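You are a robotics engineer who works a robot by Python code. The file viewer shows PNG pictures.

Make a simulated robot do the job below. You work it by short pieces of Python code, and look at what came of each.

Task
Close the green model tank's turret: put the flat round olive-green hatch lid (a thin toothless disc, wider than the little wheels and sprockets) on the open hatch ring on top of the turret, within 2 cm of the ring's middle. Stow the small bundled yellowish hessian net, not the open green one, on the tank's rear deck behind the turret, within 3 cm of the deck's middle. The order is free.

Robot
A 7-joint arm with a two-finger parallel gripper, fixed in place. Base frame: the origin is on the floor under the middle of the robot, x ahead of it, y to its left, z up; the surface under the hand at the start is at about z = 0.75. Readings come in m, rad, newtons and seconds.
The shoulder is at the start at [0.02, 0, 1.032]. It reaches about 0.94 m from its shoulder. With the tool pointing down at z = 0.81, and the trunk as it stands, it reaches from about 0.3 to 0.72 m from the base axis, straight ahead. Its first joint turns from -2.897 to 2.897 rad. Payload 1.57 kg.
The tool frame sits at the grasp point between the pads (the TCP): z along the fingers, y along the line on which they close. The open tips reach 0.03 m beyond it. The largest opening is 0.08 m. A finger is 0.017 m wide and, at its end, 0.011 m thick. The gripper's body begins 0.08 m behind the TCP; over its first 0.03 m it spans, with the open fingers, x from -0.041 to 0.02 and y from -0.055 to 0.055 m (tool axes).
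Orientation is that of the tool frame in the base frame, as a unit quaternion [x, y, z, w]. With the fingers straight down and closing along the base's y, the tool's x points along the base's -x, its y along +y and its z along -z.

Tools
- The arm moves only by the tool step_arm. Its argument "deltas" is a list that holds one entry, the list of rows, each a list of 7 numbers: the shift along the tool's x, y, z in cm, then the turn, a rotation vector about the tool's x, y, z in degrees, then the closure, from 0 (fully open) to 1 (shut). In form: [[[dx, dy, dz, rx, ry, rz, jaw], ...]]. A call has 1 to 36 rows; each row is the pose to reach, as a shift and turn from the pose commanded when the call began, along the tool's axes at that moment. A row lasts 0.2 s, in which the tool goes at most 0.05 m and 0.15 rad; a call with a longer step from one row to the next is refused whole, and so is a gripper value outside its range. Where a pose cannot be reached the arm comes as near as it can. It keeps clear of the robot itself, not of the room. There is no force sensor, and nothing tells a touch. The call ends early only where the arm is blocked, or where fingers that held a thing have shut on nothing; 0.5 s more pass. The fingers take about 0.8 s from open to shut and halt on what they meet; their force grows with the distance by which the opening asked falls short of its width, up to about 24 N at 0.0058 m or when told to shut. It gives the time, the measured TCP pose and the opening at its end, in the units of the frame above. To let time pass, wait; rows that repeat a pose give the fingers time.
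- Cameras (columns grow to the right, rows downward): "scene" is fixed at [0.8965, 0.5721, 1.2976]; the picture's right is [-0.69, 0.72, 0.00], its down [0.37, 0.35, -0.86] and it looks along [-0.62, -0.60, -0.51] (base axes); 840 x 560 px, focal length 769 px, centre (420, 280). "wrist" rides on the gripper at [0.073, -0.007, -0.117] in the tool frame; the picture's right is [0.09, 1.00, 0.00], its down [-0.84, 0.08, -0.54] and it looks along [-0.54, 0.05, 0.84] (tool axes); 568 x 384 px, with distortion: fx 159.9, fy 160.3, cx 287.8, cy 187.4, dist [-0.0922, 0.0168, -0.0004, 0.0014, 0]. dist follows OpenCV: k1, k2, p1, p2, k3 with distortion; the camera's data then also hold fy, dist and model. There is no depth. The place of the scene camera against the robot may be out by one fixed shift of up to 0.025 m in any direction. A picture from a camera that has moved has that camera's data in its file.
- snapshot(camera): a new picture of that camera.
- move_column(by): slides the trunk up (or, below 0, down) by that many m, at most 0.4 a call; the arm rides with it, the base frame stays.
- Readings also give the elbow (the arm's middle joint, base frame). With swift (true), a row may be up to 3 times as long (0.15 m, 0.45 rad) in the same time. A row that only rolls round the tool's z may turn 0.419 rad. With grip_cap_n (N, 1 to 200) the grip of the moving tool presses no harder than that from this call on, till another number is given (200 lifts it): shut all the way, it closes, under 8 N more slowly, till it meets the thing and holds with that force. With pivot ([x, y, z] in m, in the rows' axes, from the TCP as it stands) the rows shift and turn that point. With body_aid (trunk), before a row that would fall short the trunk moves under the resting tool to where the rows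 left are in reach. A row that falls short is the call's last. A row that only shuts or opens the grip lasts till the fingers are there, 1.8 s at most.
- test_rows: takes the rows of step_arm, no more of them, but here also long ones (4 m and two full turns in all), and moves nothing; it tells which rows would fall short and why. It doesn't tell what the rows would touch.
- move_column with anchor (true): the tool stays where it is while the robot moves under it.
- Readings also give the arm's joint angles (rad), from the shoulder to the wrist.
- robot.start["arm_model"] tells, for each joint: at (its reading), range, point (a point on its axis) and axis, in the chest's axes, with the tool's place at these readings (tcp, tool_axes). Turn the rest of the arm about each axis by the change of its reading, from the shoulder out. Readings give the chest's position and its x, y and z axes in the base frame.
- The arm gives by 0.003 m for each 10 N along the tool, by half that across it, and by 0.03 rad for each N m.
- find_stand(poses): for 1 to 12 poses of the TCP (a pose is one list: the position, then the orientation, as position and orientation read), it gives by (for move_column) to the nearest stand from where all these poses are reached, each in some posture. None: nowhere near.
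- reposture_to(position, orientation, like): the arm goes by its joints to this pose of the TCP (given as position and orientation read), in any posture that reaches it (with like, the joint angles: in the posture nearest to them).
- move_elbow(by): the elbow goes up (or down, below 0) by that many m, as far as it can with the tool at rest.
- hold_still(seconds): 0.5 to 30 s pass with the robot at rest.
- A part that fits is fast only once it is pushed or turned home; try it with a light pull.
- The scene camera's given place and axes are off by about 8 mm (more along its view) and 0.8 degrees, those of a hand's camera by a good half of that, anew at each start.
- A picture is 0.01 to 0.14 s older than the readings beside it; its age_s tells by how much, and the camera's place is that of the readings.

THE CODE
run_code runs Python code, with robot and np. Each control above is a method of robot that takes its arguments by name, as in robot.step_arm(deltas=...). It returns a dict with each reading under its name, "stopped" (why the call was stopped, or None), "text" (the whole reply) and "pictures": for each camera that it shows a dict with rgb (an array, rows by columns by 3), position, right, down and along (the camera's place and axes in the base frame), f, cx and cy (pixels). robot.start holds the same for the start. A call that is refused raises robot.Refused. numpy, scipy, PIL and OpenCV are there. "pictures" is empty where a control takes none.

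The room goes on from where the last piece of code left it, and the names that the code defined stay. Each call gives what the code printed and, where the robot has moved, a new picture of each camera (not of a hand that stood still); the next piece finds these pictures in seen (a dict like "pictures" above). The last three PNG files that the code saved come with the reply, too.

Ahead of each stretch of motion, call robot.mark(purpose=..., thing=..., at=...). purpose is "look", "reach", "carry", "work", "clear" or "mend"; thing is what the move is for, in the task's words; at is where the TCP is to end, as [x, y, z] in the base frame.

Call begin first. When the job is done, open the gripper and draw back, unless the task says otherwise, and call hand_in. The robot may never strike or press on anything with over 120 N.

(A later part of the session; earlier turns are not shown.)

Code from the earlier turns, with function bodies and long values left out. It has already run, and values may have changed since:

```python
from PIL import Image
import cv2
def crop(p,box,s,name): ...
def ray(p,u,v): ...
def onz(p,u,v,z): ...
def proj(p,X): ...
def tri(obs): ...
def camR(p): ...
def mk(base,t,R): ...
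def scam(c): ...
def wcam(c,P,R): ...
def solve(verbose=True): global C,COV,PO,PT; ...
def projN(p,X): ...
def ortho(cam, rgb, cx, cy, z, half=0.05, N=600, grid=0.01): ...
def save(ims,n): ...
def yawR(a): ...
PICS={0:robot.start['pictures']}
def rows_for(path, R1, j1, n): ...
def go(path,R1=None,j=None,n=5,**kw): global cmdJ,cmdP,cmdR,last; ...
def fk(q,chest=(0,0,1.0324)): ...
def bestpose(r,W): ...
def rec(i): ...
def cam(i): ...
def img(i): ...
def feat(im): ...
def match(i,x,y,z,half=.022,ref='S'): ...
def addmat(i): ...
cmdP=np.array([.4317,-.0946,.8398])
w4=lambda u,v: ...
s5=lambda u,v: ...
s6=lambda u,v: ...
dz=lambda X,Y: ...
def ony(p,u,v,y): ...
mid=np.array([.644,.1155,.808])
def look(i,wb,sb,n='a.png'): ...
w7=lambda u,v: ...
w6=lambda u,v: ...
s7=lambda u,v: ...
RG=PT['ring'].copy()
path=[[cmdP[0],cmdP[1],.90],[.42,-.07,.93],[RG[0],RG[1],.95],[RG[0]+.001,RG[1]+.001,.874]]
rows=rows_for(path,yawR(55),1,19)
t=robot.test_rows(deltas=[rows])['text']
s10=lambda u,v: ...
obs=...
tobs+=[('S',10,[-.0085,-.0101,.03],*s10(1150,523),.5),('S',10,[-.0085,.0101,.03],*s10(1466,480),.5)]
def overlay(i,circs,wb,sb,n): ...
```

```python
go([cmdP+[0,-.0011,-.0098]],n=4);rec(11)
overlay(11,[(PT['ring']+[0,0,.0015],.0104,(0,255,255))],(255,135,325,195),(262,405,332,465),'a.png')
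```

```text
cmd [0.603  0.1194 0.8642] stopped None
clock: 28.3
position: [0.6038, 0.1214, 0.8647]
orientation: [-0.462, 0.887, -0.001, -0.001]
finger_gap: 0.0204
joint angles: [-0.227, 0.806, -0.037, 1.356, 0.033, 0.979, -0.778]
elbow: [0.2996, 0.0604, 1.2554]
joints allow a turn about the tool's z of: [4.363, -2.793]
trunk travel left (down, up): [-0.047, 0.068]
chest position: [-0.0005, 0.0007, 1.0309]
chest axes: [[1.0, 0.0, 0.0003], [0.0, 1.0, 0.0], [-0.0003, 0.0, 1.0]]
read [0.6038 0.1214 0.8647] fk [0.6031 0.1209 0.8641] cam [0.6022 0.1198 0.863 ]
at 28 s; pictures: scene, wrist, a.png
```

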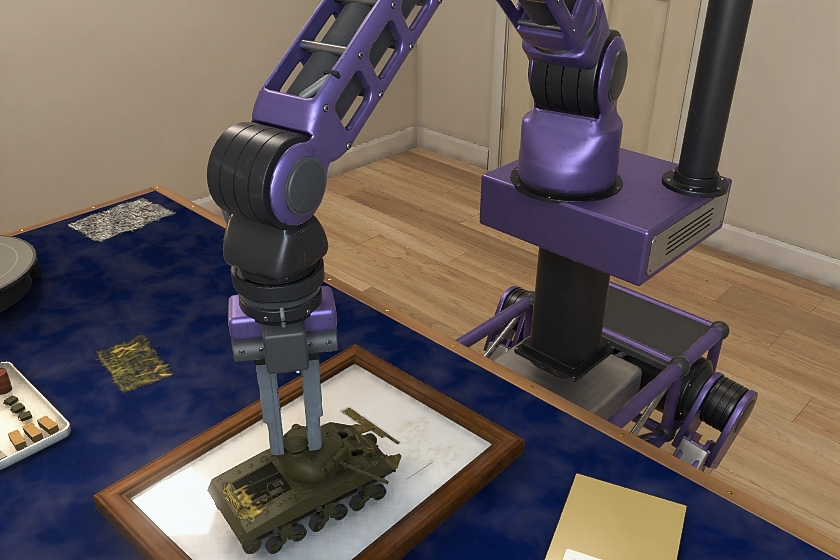

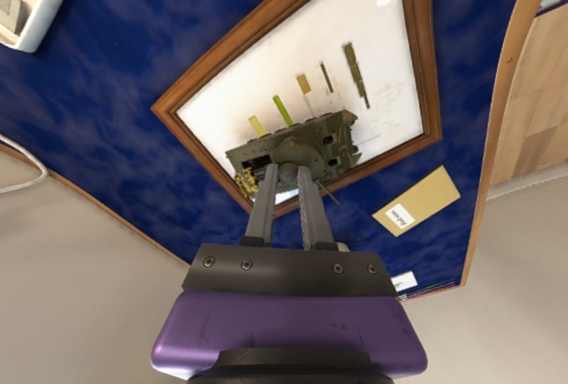

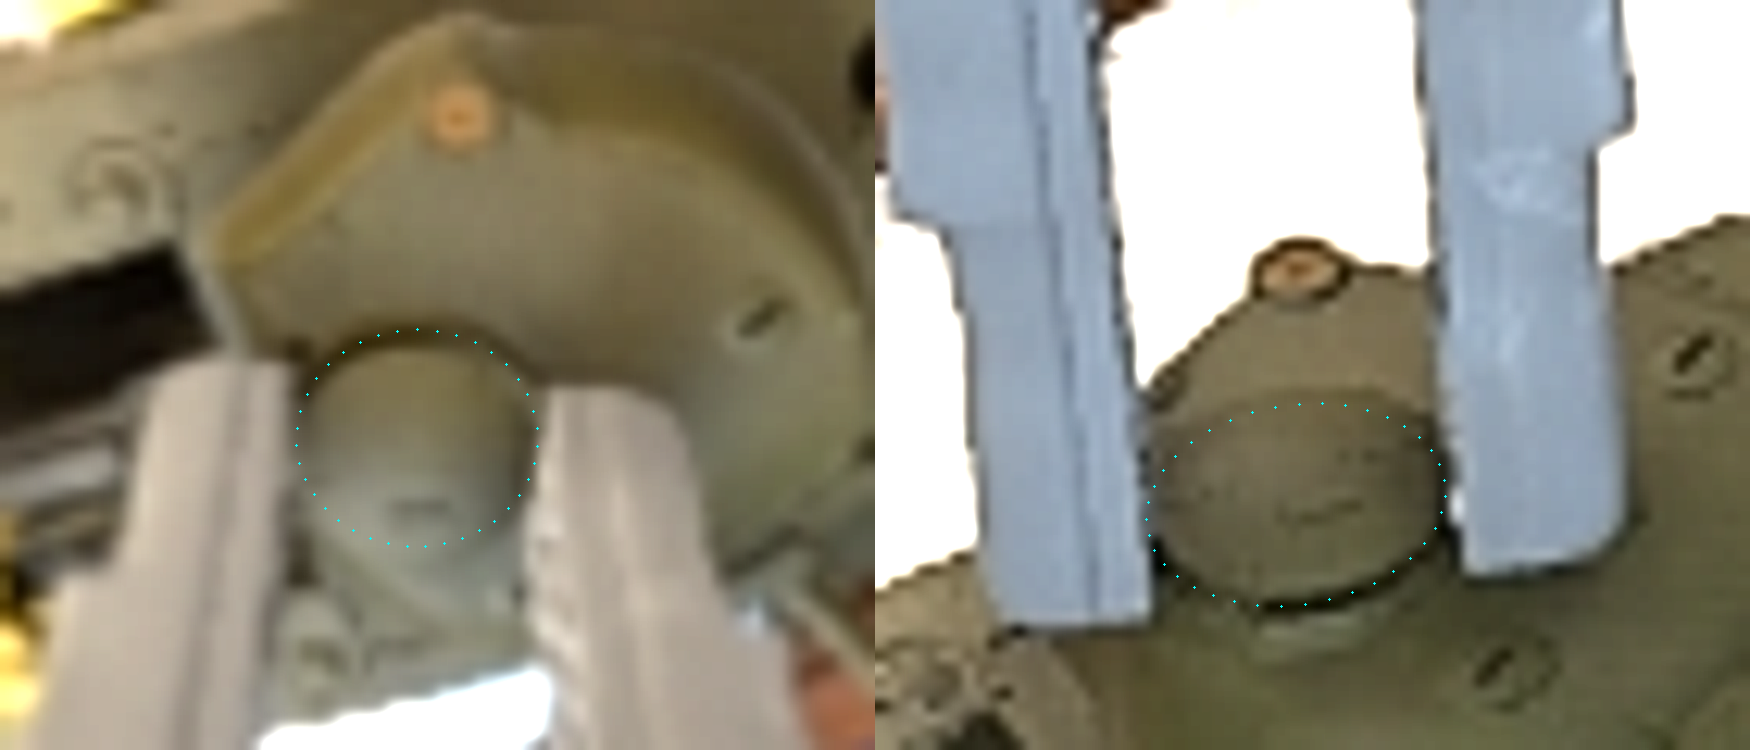

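```python
def shift(a,b,box):
    x0,y0,x1,y1=box;A=cv2.cvtColor(a,cv2.COLOR_RGB2GRAY)[y0:y1,x0:x1].astype(np.float32);B=cv2.cvtColor(b,cv2.COLOR_RGB2GRAY)[y0:y1,x0:x1].astype(np.float32)
    return cv2.findTransformECC(A,B,np.eye(2,3,dtype=np.float32),cv2.MOTION_TRANSLATION,(3,100,1e-6),None,3)[1][:,2]
BX={'front':(365,445,410,505),'rear':(225,525,300,559),'rearL':(200,468,222,505),'frame':(80,480,130,520)}
for i in(7,10,11):print(i,{k:shift(PICS[1]['scene']['rgb'],PICS[i]['scene']['rgb'],b).round(2) for k,b in BX.items()})
save([np.array(Image.fromarray(PICS[i]['scene']['rgb']).crop((200,410,410,560)).resize((945,675),Image.BICUBIC)) for i in(10,11)],'a.png')
```

```text
7 {'front': array([-0.01,  0.04], dtype=float32), 'rear': array([-0.  , -0.01], dtype=float32), 'rearL': array([-0., -0.], dtype=float32), 'frame': array([-0.01, -0.  ], dtype=float32)}
10 {'front': array([-0.01,  0.05], dtype=float32), 'rear': array([ 0.  , -0.03], dtype=float32), 'rearL': array([-0.03,  0.04], dtype=float32), 'frame': array([ 0.  , -0.06], dtype=float32)}
11 {'front': array([-0.06, -0.01], dtype=float32), 'rear': array([-0.06, -0.04], dtype=float32), 'rearL': array([-0.  ,  0.08], dtype=float32), 'frame': array([-0.02, -0.06], dtype=float32)}
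at 28 s; pictures: a.png
```

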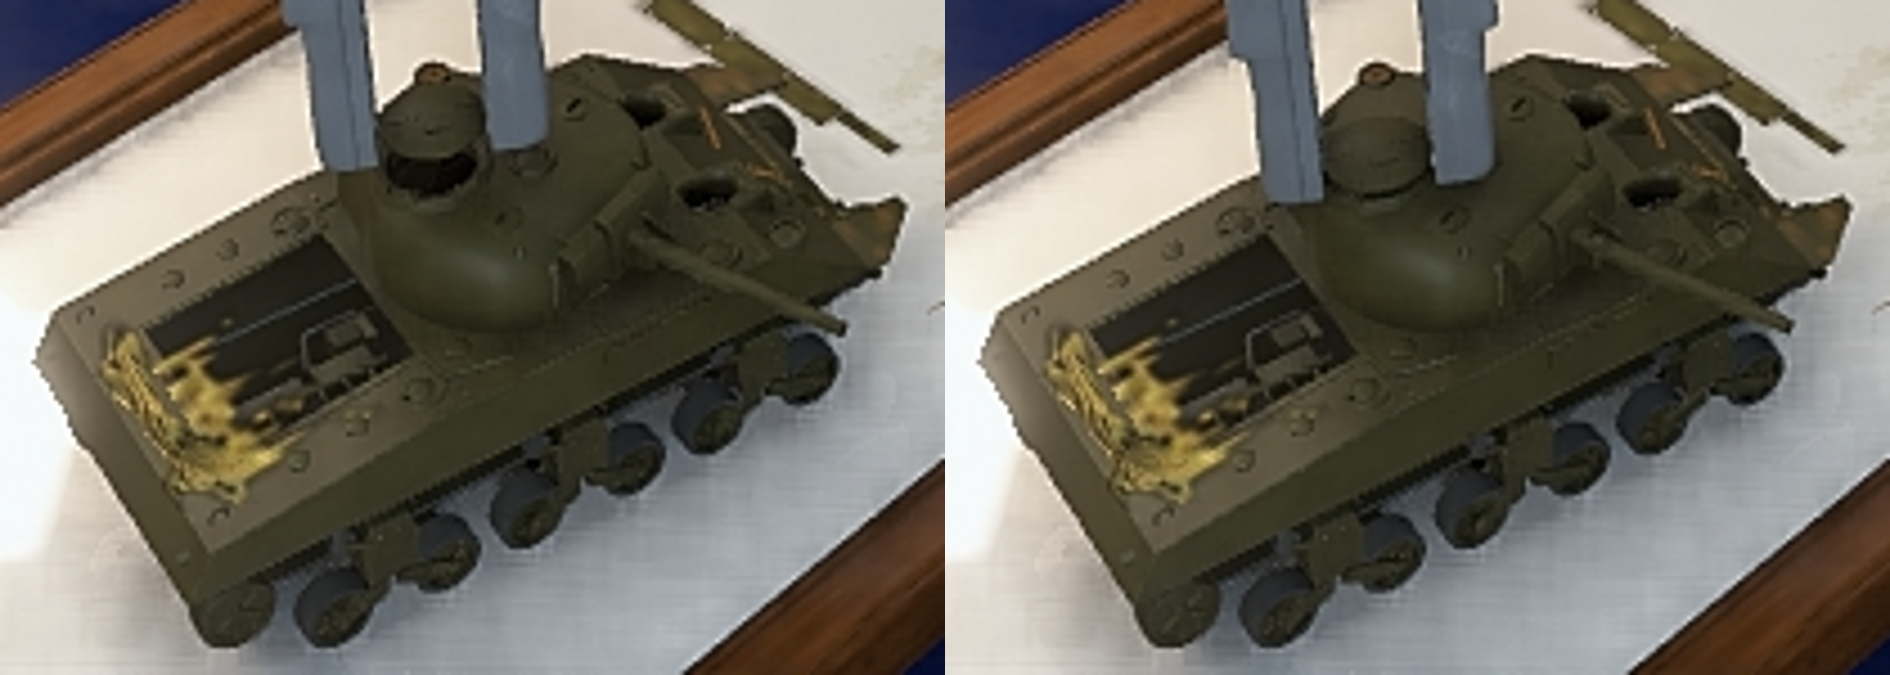

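```python
robot.mark(purpose='clear',thing='olive-green hatch lid',at=[.585,.11,.96])
last=robot.step_arm(deltas=[[[0,0,-.03,0,0,0,.70],[0,0,-.08,0,0,0,.62],[0,0,-.12,0,0,0,.55]]]);cmdJ=.55;cmdP=cmdP+[0,0,.0012];print(last['text']);rec(12)
overlay(12,[(PT['ring']+[0,0,.0015],.0104,(0,255,255))],(255,135,325,195),(262,405,332,465),'a.png')
```

```text
clock: 29.0
position: [0.6038, 0.1202, 0.8643]
orientation: [-0.462, 0.887, -0.001, -0.001]
finger_gap: 0.0364
joint angles: [-0.225, 0.805, -0.037, 1.358, 0.031, 0.977, -0.78]
elbow: [0.2978, 0.0618, 1.2531]
joints allow a turn about the tool's z of: [4.363, -2.793]
trunk travel left (down, up): [-0.047, 0.068]
chest position: [-0.0003, 0.0007, 1.0308]
chest axes: [[1.0, 0.0, 0.0001], [0.0, 1.0, 0.0], [-0.0001, 0.0, 1.0]]
read [0.6038 0.1202 0.8643] fk [0.6033 0.1193 0.864 ] cam [0.6016 0.119  0.8625]
at 29 s; pictures: scene, wrist, a.png
```

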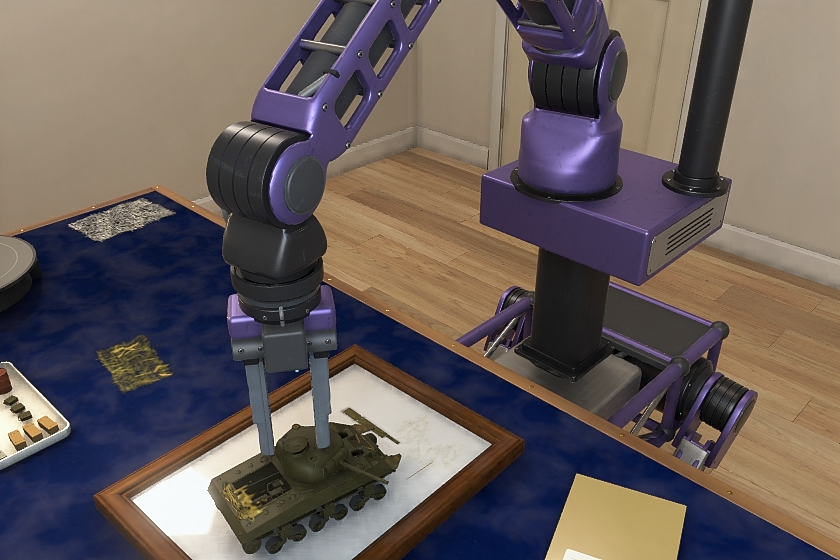

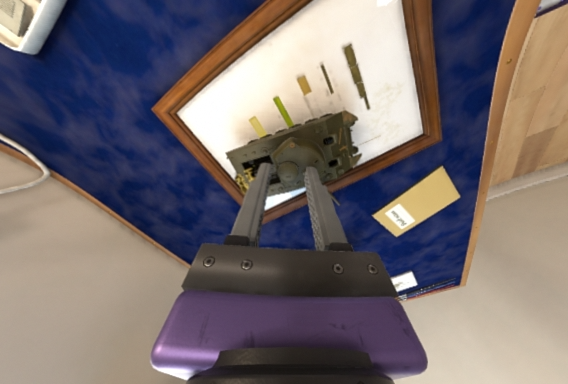

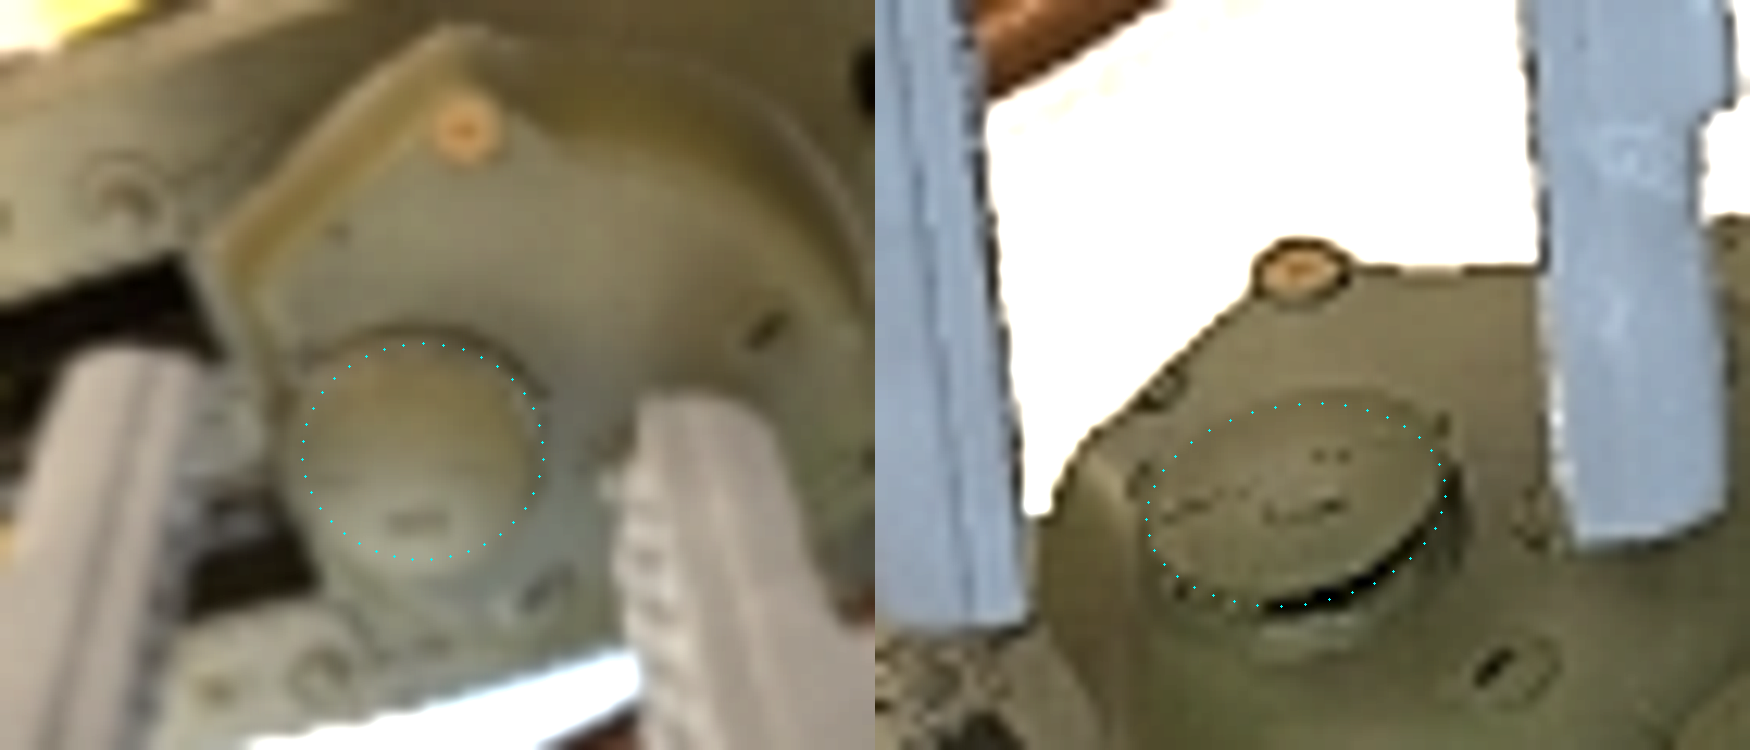

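```python
go([cmdP+[0,0,.06],[.585,.11,.96]],j=.55,n=7);rec(13)
I=PICS[13]['scene']['rgb']
save([ortho(cam('S'),I,.64,.115,dz,.05,720),ortho(cam('S'),I,RG[0],RG[1],.8345,.025,720)],'a.png')
look(13,(230,110,340,190),(200,410,410,560),'b.png')
print('net drift',shift(PICS[7]['scene']['rgb'],I,(218,478,275,525)),'lid drift',shift(PICS[12]['scene']['rgb'],I,(282,434,311,458)))
print({k:shift(PICS[1]['scene']['rgb'],I,b).round(2) for k,b in BX.items()})
o=ortho(cam('S'),I,.65,.115,dz,.035,350,0).astype(int);m=(o[...,0]-o[...,2]>55)&(o[...,0]>95)
rr,cc=np.nonzero(m);N=np.array([.615+rr.mean()*.0002,.08+cc.mean()*.0002]);print('net',N,'from deck middle',np.linalg.norm(N-mid[:2]))
```

```text
cmd [0.585 0.11  0.96 ] stopped None
clock: 30.8
position: [0.5842, 0.1104, 0.9605]
orientation: [-0.462, 0.887, -0.001, -0.001]
finger_gap: 0.0364
joint angles: [-0.215, 0.635, -0.033, 1.368, 0.023, 1.136, -0.784]
elbow: [0.256, 0.0522, 1.2982]
joints allow a turn about the tool's z of: [4.363, -2.793]
trunk travel left (down, up): [-0.047, 0.068]
chest position: [-0.0003, 0.0007, 1.0308]
chest axes: [[1.0, 0.0, 0.0], [0.0, 1.0, 0.0], [0.0, 0.0, 1.0]]
read [0.5842 0.1104 0.9605] fk [0.5852 0.1112 0.9604] cam [0.5838 0.1103 0.9595]
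net drift [0.01   0.0081] lid drift [-0.13   -0.0074]
{'front': array([-0.03, -0.02], dtype=float32), 'rear': array([-0.01,  0.02], dtype=float32), 'rearL': array([-0.02,  0.04], dtype=float32), 'frame': array([ 0.  , -0.06], dtype=float32)}
net [0.6605 0.1178] from deck middle 0.01667460436783612
at 31 s; pictures: scene, wrist, a.png
```

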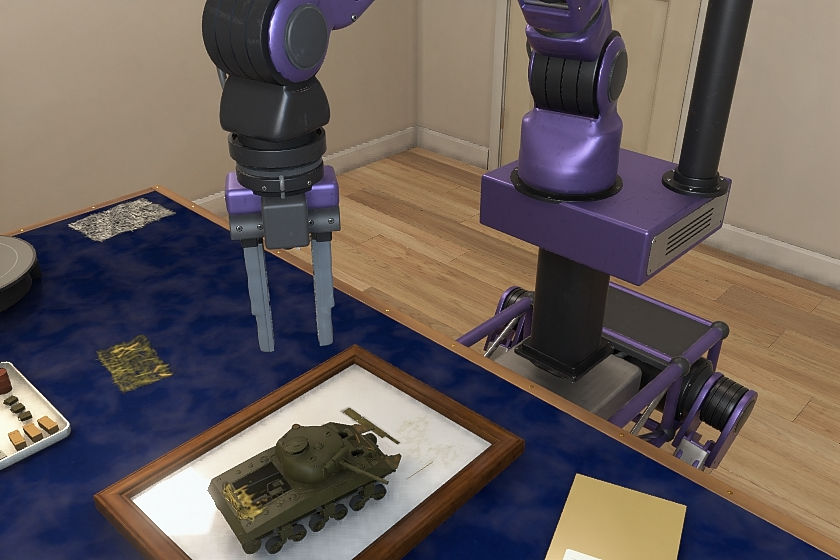

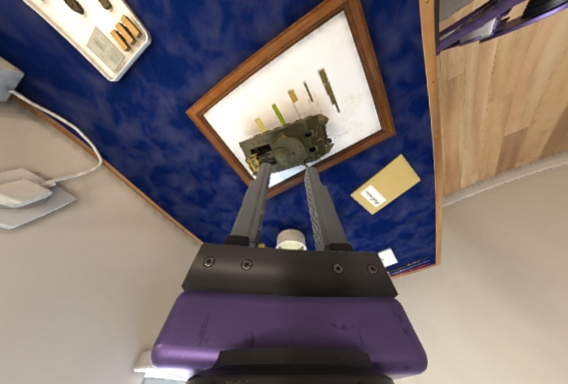

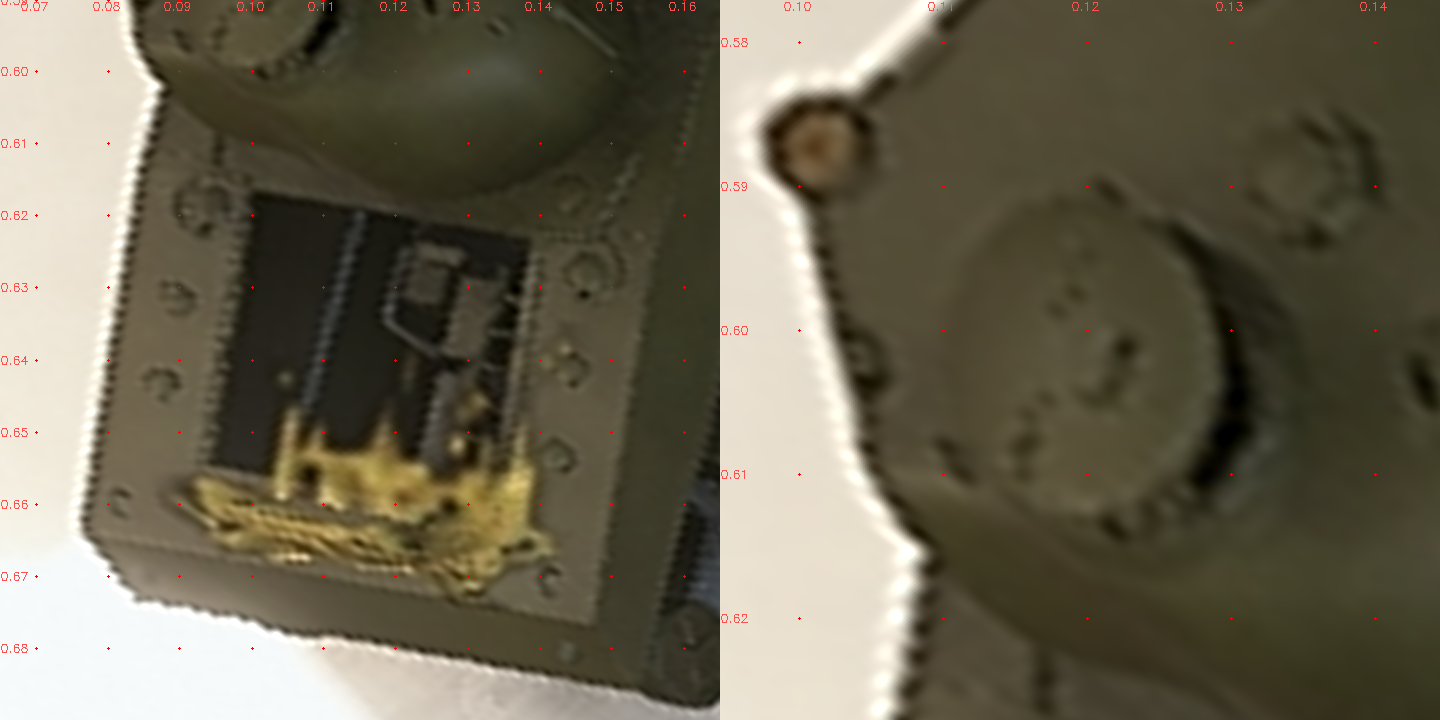

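Request:
hand_in()

```text
Handed in.
```

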